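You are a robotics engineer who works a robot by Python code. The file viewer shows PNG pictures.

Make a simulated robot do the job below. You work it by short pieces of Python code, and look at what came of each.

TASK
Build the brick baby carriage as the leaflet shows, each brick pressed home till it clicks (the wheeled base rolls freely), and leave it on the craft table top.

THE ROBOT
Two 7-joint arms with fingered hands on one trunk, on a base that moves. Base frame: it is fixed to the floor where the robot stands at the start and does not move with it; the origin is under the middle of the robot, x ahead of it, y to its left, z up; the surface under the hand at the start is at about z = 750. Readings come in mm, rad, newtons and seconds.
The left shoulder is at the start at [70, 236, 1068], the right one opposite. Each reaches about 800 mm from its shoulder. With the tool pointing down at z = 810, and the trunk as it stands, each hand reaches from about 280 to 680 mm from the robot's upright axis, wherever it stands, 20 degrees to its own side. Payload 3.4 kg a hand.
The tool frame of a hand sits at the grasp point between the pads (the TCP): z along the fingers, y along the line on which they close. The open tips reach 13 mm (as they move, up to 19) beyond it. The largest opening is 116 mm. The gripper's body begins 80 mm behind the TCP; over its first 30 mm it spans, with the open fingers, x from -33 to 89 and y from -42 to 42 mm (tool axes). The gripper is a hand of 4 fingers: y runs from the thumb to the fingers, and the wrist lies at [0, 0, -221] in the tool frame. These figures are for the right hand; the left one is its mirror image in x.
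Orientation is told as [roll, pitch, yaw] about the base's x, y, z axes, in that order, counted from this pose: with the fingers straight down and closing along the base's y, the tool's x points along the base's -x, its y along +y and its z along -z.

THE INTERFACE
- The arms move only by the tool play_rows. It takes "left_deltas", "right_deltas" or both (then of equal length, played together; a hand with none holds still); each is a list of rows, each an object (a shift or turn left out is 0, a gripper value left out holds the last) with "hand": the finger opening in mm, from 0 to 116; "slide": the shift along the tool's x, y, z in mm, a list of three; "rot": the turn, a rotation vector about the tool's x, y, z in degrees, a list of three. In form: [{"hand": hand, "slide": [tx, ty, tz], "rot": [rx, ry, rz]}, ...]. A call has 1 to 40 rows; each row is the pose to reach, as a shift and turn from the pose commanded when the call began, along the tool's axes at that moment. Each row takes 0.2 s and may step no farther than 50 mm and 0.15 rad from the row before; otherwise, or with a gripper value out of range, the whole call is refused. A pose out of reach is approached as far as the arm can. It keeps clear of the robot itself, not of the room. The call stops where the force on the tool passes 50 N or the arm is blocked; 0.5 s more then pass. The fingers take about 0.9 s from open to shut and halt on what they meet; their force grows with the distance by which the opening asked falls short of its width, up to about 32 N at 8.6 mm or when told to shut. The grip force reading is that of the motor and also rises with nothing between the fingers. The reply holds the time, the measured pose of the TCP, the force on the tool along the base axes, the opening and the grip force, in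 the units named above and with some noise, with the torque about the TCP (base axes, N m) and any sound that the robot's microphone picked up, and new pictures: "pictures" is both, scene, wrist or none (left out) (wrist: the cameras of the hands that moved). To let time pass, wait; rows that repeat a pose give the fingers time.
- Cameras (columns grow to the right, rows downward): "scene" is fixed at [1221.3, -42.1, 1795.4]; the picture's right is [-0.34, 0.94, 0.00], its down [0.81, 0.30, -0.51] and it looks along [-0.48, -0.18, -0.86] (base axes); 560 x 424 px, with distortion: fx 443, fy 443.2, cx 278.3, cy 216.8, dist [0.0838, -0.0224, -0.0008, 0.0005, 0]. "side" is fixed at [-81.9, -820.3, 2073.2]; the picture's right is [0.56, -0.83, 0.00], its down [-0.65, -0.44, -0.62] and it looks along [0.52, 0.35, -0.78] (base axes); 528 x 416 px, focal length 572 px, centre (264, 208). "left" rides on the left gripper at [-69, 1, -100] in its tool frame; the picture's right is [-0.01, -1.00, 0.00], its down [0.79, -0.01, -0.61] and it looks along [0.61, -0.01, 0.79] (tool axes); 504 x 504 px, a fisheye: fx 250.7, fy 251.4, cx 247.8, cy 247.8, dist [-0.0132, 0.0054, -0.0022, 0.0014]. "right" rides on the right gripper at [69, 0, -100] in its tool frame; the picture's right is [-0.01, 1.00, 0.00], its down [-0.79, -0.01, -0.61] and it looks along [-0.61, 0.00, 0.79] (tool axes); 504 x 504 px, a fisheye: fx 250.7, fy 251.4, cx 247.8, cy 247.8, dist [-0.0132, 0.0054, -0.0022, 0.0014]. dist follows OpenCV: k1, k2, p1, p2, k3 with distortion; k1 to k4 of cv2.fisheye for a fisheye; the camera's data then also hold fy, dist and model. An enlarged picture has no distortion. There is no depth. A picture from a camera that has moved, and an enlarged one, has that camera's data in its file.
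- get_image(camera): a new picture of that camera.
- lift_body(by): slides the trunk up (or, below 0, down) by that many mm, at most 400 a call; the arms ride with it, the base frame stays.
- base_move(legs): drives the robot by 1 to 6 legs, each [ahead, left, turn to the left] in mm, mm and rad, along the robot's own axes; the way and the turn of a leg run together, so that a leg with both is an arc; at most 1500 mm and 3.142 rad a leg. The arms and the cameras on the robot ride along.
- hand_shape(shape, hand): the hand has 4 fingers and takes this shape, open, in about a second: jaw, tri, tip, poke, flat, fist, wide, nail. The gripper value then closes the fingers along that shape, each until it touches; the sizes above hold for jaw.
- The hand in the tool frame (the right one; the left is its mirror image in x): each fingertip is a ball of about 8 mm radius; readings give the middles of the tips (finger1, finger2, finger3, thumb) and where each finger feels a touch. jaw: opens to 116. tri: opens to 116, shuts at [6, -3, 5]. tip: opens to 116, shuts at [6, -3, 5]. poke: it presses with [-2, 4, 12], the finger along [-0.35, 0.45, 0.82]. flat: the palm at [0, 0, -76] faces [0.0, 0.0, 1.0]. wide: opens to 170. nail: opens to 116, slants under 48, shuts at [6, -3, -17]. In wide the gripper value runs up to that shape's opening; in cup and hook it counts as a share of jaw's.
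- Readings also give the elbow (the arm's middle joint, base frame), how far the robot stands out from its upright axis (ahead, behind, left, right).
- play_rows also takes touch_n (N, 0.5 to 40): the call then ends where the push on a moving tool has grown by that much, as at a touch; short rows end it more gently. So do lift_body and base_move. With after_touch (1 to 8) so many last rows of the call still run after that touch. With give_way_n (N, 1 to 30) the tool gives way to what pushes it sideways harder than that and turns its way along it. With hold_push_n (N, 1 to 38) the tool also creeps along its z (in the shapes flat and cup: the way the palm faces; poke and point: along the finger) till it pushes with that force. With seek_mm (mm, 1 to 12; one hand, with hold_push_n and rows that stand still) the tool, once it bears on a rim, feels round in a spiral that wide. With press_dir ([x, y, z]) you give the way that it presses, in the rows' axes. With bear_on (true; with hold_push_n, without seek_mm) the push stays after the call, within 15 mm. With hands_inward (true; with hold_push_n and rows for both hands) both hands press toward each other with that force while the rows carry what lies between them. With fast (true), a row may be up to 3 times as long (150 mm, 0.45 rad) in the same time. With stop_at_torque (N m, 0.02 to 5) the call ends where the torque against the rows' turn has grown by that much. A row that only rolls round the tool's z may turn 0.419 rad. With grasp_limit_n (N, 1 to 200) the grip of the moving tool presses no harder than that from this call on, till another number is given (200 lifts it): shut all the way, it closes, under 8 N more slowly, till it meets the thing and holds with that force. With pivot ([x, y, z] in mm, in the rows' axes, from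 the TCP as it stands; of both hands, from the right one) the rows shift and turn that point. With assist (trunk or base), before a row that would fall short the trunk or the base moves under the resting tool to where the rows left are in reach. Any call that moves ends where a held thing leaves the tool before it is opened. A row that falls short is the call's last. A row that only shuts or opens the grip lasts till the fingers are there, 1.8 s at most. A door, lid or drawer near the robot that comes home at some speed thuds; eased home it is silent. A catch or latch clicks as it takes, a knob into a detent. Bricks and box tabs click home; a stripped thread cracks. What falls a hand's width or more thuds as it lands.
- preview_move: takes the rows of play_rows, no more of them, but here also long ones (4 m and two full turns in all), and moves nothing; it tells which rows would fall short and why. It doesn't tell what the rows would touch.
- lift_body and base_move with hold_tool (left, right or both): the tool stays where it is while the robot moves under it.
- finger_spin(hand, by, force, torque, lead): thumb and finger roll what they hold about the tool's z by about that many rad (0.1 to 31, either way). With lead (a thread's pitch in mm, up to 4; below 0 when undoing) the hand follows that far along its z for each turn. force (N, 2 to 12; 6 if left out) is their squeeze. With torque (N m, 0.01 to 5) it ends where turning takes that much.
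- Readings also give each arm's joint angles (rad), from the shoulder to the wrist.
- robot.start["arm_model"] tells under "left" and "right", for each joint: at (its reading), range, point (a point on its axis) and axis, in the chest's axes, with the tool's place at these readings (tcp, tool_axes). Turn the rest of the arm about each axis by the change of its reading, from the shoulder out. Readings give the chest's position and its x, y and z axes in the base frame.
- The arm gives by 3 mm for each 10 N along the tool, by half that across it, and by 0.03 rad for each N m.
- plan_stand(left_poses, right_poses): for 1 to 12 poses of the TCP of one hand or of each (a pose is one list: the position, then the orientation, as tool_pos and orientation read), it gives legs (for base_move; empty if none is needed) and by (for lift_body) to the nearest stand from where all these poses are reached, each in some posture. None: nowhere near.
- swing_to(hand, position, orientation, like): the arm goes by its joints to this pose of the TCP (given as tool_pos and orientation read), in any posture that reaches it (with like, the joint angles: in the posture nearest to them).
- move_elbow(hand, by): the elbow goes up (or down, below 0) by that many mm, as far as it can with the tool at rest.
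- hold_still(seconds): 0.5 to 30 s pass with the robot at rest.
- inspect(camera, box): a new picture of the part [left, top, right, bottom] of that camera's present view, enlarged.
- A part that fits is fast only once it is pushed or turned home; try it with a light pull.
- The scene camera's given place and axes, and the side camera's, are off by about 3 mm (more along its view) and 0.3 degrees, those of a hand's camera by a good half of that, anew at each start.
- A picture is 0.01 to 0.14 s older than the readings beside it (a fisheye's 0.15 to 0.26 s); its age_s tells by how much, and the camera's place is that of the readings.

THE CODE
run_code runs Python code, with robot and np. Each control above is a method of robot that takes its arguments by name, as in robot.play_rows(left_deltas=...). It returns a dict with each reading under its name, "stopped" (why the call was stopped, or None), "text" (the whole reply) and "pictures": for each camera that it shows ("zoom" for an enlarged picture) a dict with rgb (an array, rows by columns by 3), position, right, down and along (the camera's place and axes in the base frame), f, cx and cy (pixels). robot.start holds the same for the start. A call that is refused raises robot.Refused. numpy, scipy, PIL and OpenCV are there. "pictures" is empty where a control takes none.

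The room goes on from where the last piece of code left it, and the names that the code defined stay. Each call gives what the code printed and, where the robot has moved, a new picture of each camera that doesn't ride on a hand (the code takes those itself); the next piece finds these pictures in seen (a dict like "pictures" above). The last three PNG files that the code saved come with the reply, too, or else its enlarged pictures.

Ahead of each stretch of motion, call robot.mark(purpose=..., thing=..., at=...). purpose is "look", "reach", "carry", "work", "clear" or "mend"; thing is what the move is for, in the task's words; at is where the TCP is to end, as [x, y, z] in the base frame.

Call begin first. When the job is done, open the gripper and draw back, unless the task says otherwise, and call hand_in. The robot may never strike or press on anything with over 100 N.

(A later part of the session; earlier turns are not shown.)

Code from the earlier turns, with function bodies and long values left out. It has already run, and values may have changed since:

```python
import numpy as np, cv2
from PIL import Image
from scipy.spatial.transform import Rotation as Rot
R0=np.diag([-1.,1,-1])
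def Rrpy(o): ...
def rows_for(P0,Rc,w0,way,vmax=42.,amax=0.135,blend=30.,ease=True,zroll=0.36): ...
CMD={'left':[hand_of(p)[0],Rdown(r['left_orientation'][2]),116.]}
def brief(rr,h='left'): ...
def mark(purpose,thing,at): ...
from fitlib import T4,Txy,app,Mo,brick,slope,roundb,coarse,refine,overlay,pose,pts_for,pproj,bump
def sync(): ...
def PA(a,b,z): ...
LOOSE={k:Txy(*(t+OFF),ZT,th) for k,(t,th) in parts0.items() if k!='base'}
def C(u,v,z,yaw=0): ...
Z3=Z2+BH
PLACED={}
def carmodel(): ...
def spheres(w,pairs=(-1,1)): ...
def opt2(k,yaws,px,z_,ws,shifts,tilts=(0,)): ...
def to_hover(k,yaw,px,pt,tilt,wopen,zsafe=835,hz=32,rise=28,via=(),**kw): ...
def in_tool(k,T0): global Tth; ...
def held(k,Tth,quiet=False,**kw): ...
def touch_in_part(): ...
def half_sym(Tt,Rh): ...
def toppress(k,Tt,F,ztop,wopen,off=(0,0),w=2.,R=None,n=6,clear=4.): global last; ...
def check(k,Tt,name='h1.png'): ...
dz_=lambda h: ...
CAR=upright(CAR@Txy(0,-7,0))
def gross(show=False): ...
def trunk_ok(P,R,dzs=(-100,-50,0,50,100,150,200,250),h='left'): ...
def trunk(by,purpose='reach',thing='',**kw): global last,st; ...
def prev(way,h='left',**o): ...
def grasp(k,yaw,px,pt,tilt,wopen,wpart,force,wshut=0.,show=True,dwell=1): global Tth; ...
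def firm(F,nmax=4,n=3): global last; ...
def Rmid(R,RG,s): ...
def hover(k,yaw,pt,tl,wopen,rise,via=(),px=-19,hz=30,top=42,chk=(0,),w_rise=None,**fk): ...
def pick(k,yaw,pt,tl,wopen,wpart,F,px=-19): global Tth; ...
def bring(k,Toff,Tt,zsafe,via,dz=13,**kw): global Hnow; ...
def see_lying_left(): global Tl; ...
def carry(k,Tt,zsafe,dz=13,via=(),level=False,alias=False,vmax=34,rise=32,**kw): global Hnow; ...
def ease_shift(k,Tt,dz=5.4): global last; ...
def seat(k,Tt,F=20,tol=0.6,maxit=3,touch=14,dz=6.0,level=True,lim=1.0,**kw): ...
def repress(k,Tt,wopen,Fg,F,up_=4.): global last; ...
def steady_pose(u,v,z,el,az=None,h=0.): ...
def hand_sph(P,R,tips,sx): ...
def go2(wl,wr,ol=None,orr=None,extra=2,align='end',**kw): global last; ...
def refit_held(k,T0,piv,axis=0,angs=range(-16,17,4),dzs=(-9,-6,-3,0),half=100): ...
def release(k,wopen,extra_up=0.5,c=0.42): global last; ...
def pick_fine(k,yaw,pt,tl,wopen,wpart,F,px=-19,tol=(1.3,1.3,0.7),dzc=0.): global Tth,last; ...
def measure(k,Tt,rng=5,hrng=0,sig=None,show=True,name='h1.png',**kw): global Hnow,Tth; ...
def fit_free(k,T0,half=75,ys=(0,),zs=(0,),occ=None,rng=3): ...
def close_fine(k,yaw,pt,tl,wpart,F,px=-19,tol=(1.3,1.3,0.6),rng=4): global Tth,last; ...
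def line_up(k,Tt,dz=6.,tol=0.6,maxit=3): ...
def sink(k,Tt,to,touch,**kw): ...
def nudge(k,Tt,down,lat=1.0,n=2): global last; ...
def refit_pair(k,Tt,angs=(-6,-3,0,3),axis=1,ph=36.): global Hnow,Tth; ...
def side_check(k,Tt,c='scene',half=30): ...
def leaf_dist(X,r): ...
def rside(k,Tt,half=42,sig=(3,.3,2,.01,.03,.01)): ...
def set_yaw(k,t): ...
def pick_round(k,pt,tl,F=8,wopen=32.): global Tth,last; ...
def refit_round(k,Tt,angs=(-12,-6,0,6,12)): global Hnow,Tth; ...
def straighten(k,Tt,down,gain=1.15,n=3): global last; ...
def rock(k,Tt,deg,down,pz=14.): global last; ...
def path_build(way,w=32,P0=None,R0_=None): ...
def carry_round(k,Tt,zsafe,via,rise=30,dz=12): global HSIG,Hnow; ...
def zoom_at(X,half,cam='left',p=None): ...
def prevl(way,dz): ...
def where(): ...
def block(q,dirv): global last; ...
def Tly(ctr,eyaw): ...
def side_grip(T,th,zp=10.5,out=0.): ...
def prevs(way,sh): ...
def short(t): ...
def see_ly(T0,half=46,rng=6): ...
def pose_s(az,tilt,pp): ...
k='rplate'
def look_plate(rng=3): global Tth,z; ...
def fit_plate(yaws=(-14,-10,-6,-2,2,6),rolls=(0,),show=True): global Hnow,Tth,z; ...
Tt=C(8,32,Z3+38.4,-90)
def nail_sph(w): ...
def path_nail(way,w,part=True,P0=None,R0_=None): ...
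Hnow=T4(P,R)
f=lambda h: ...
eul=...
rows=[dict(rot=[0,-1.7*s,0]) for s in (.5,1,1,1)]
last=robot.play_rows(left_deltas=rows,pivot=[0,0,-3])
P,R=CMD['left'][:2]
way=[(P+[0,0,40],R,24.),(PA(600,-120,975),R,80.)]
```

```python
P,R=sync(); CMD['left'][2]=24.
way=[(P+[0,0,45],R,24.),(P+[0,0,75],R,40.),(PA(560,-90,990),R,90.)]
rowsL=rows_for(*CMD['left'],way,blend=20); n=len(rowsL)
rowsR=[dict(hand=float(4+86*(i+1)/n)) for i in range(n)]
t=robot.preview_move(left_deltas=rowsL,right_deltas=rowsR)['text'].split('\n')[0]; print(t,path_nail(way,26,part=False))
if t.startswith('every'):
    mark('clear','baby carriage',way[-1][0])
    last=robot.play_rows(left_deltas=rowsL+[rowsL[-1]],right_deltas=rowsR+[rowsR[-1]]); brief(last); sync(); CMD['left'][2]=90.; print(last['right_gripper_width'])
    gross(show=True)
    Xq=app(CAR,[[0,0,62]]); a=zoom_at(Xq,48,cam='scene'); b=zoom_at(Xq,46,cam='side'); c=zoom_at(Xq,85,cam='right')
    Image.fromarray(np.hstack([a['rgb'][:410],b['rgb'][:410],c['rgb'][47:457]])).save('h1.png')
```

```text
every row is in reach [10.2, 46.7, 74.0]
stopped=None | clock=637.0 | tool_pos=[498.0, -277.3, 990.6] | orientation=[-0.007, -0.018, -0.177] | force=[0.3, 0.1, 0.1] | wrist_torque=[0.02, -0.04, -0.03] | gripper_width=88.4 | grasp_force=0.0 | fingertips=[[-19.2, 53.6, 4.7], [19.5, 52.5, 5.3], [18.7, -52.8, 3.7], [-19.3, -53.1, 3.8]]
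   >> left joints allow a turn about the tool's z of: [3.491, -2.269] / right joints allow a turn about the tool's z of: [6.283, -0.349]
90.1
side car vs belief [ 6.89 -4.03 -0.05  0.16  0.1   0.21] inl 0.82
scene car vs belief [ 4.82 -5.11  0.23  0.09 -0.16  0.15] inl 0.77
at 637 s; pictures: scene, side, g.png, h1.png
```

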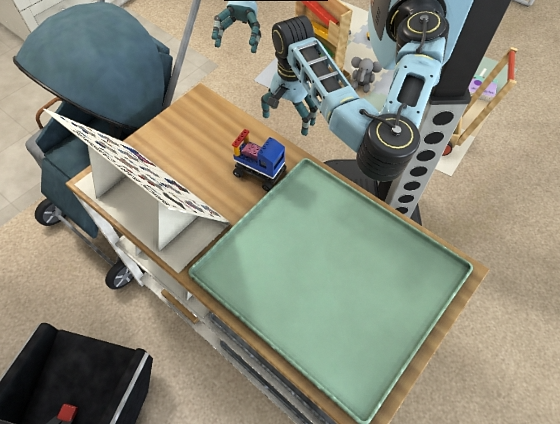

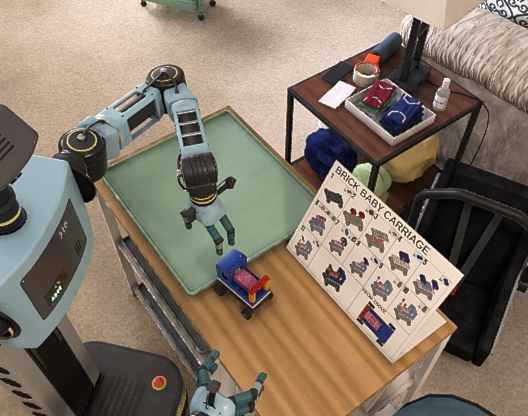

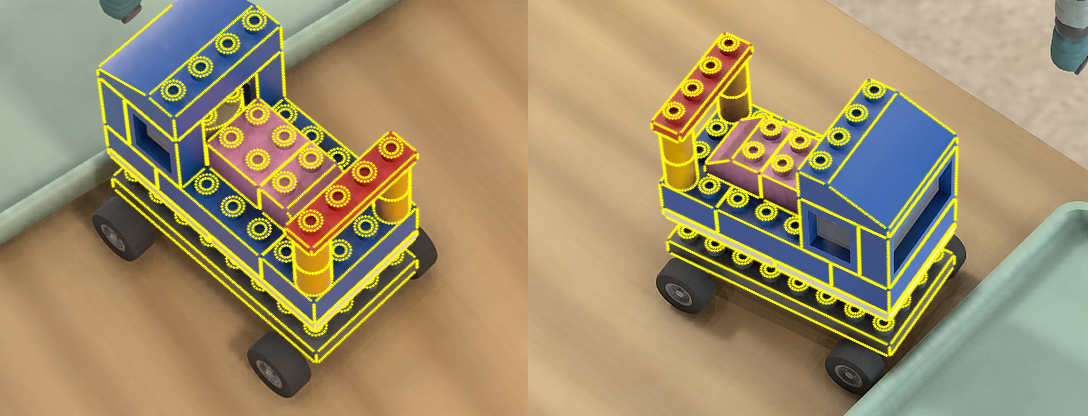

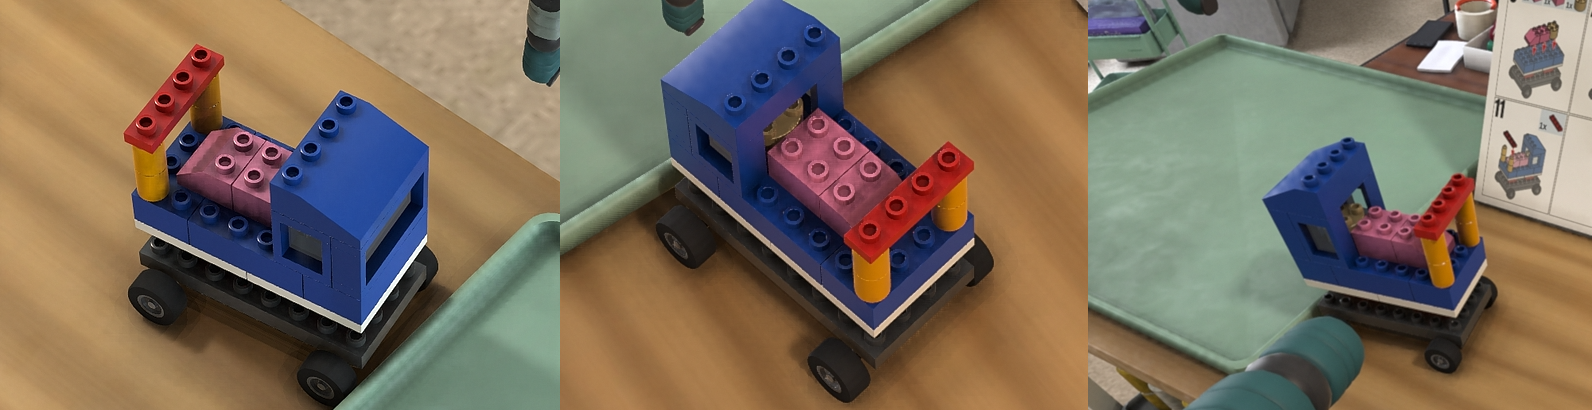

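```python
a=robot.inspect(camera='side',box=[312,252,362,292])['pictures']['zoom']['rgb']
b=robot.inspect(camera='side',box=[345,296,410,350])['pictures']['zoom']['rgb']
c=robot.inspect(camera='scene',box=[250,170,286,197])['pictures']['zoom']['rgb']
Image.fromarray(np.hstack([a[:400],b[:400],c[:400]])).save('h1.png')
Xq=app(CAR,[[-50,0,100]]); d=zoom_at(Xq,20,cam='scene')['rgb']; e=zoom_at(Xq,20,cam='side')['rgb']; f_=zoom_at(app(CAR,[[0,0,55]]),48,cam='right')['rgb']
Image.fromarray(np.hstack([d[:410],e[:410],f_[47:457]])).save('h2.png')
```

```text
at 637 s; pictures: h1.png, h2.png
```

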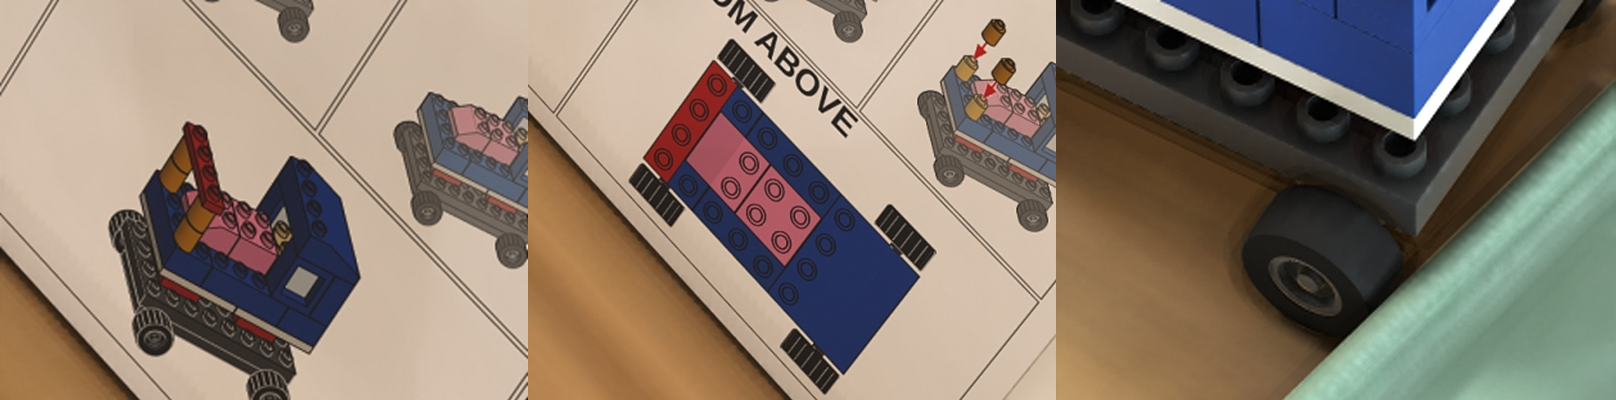

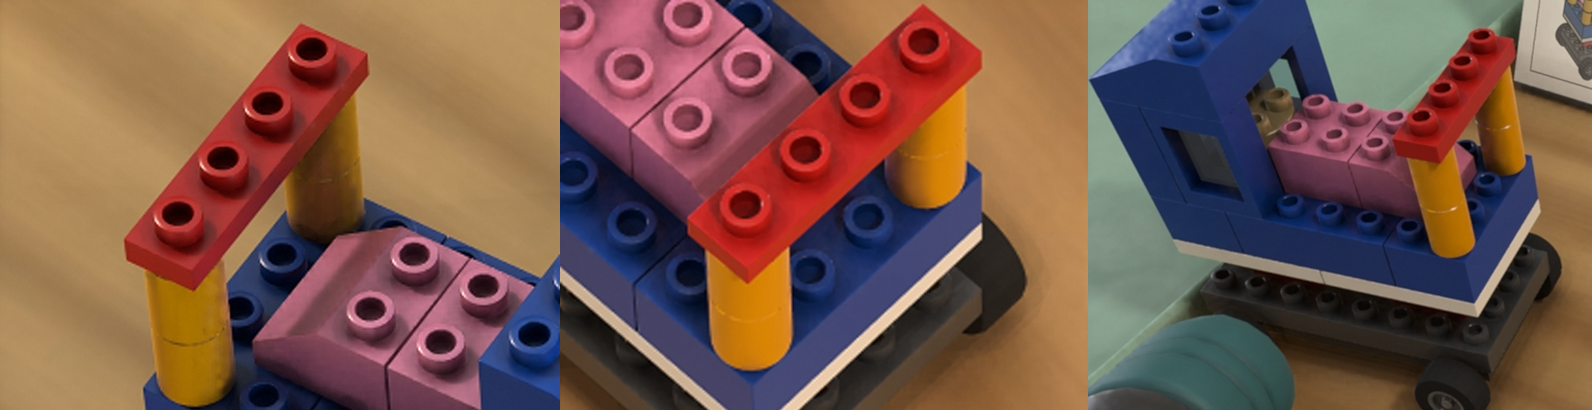

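Request:
hand_in()

```text
Handed in.
```

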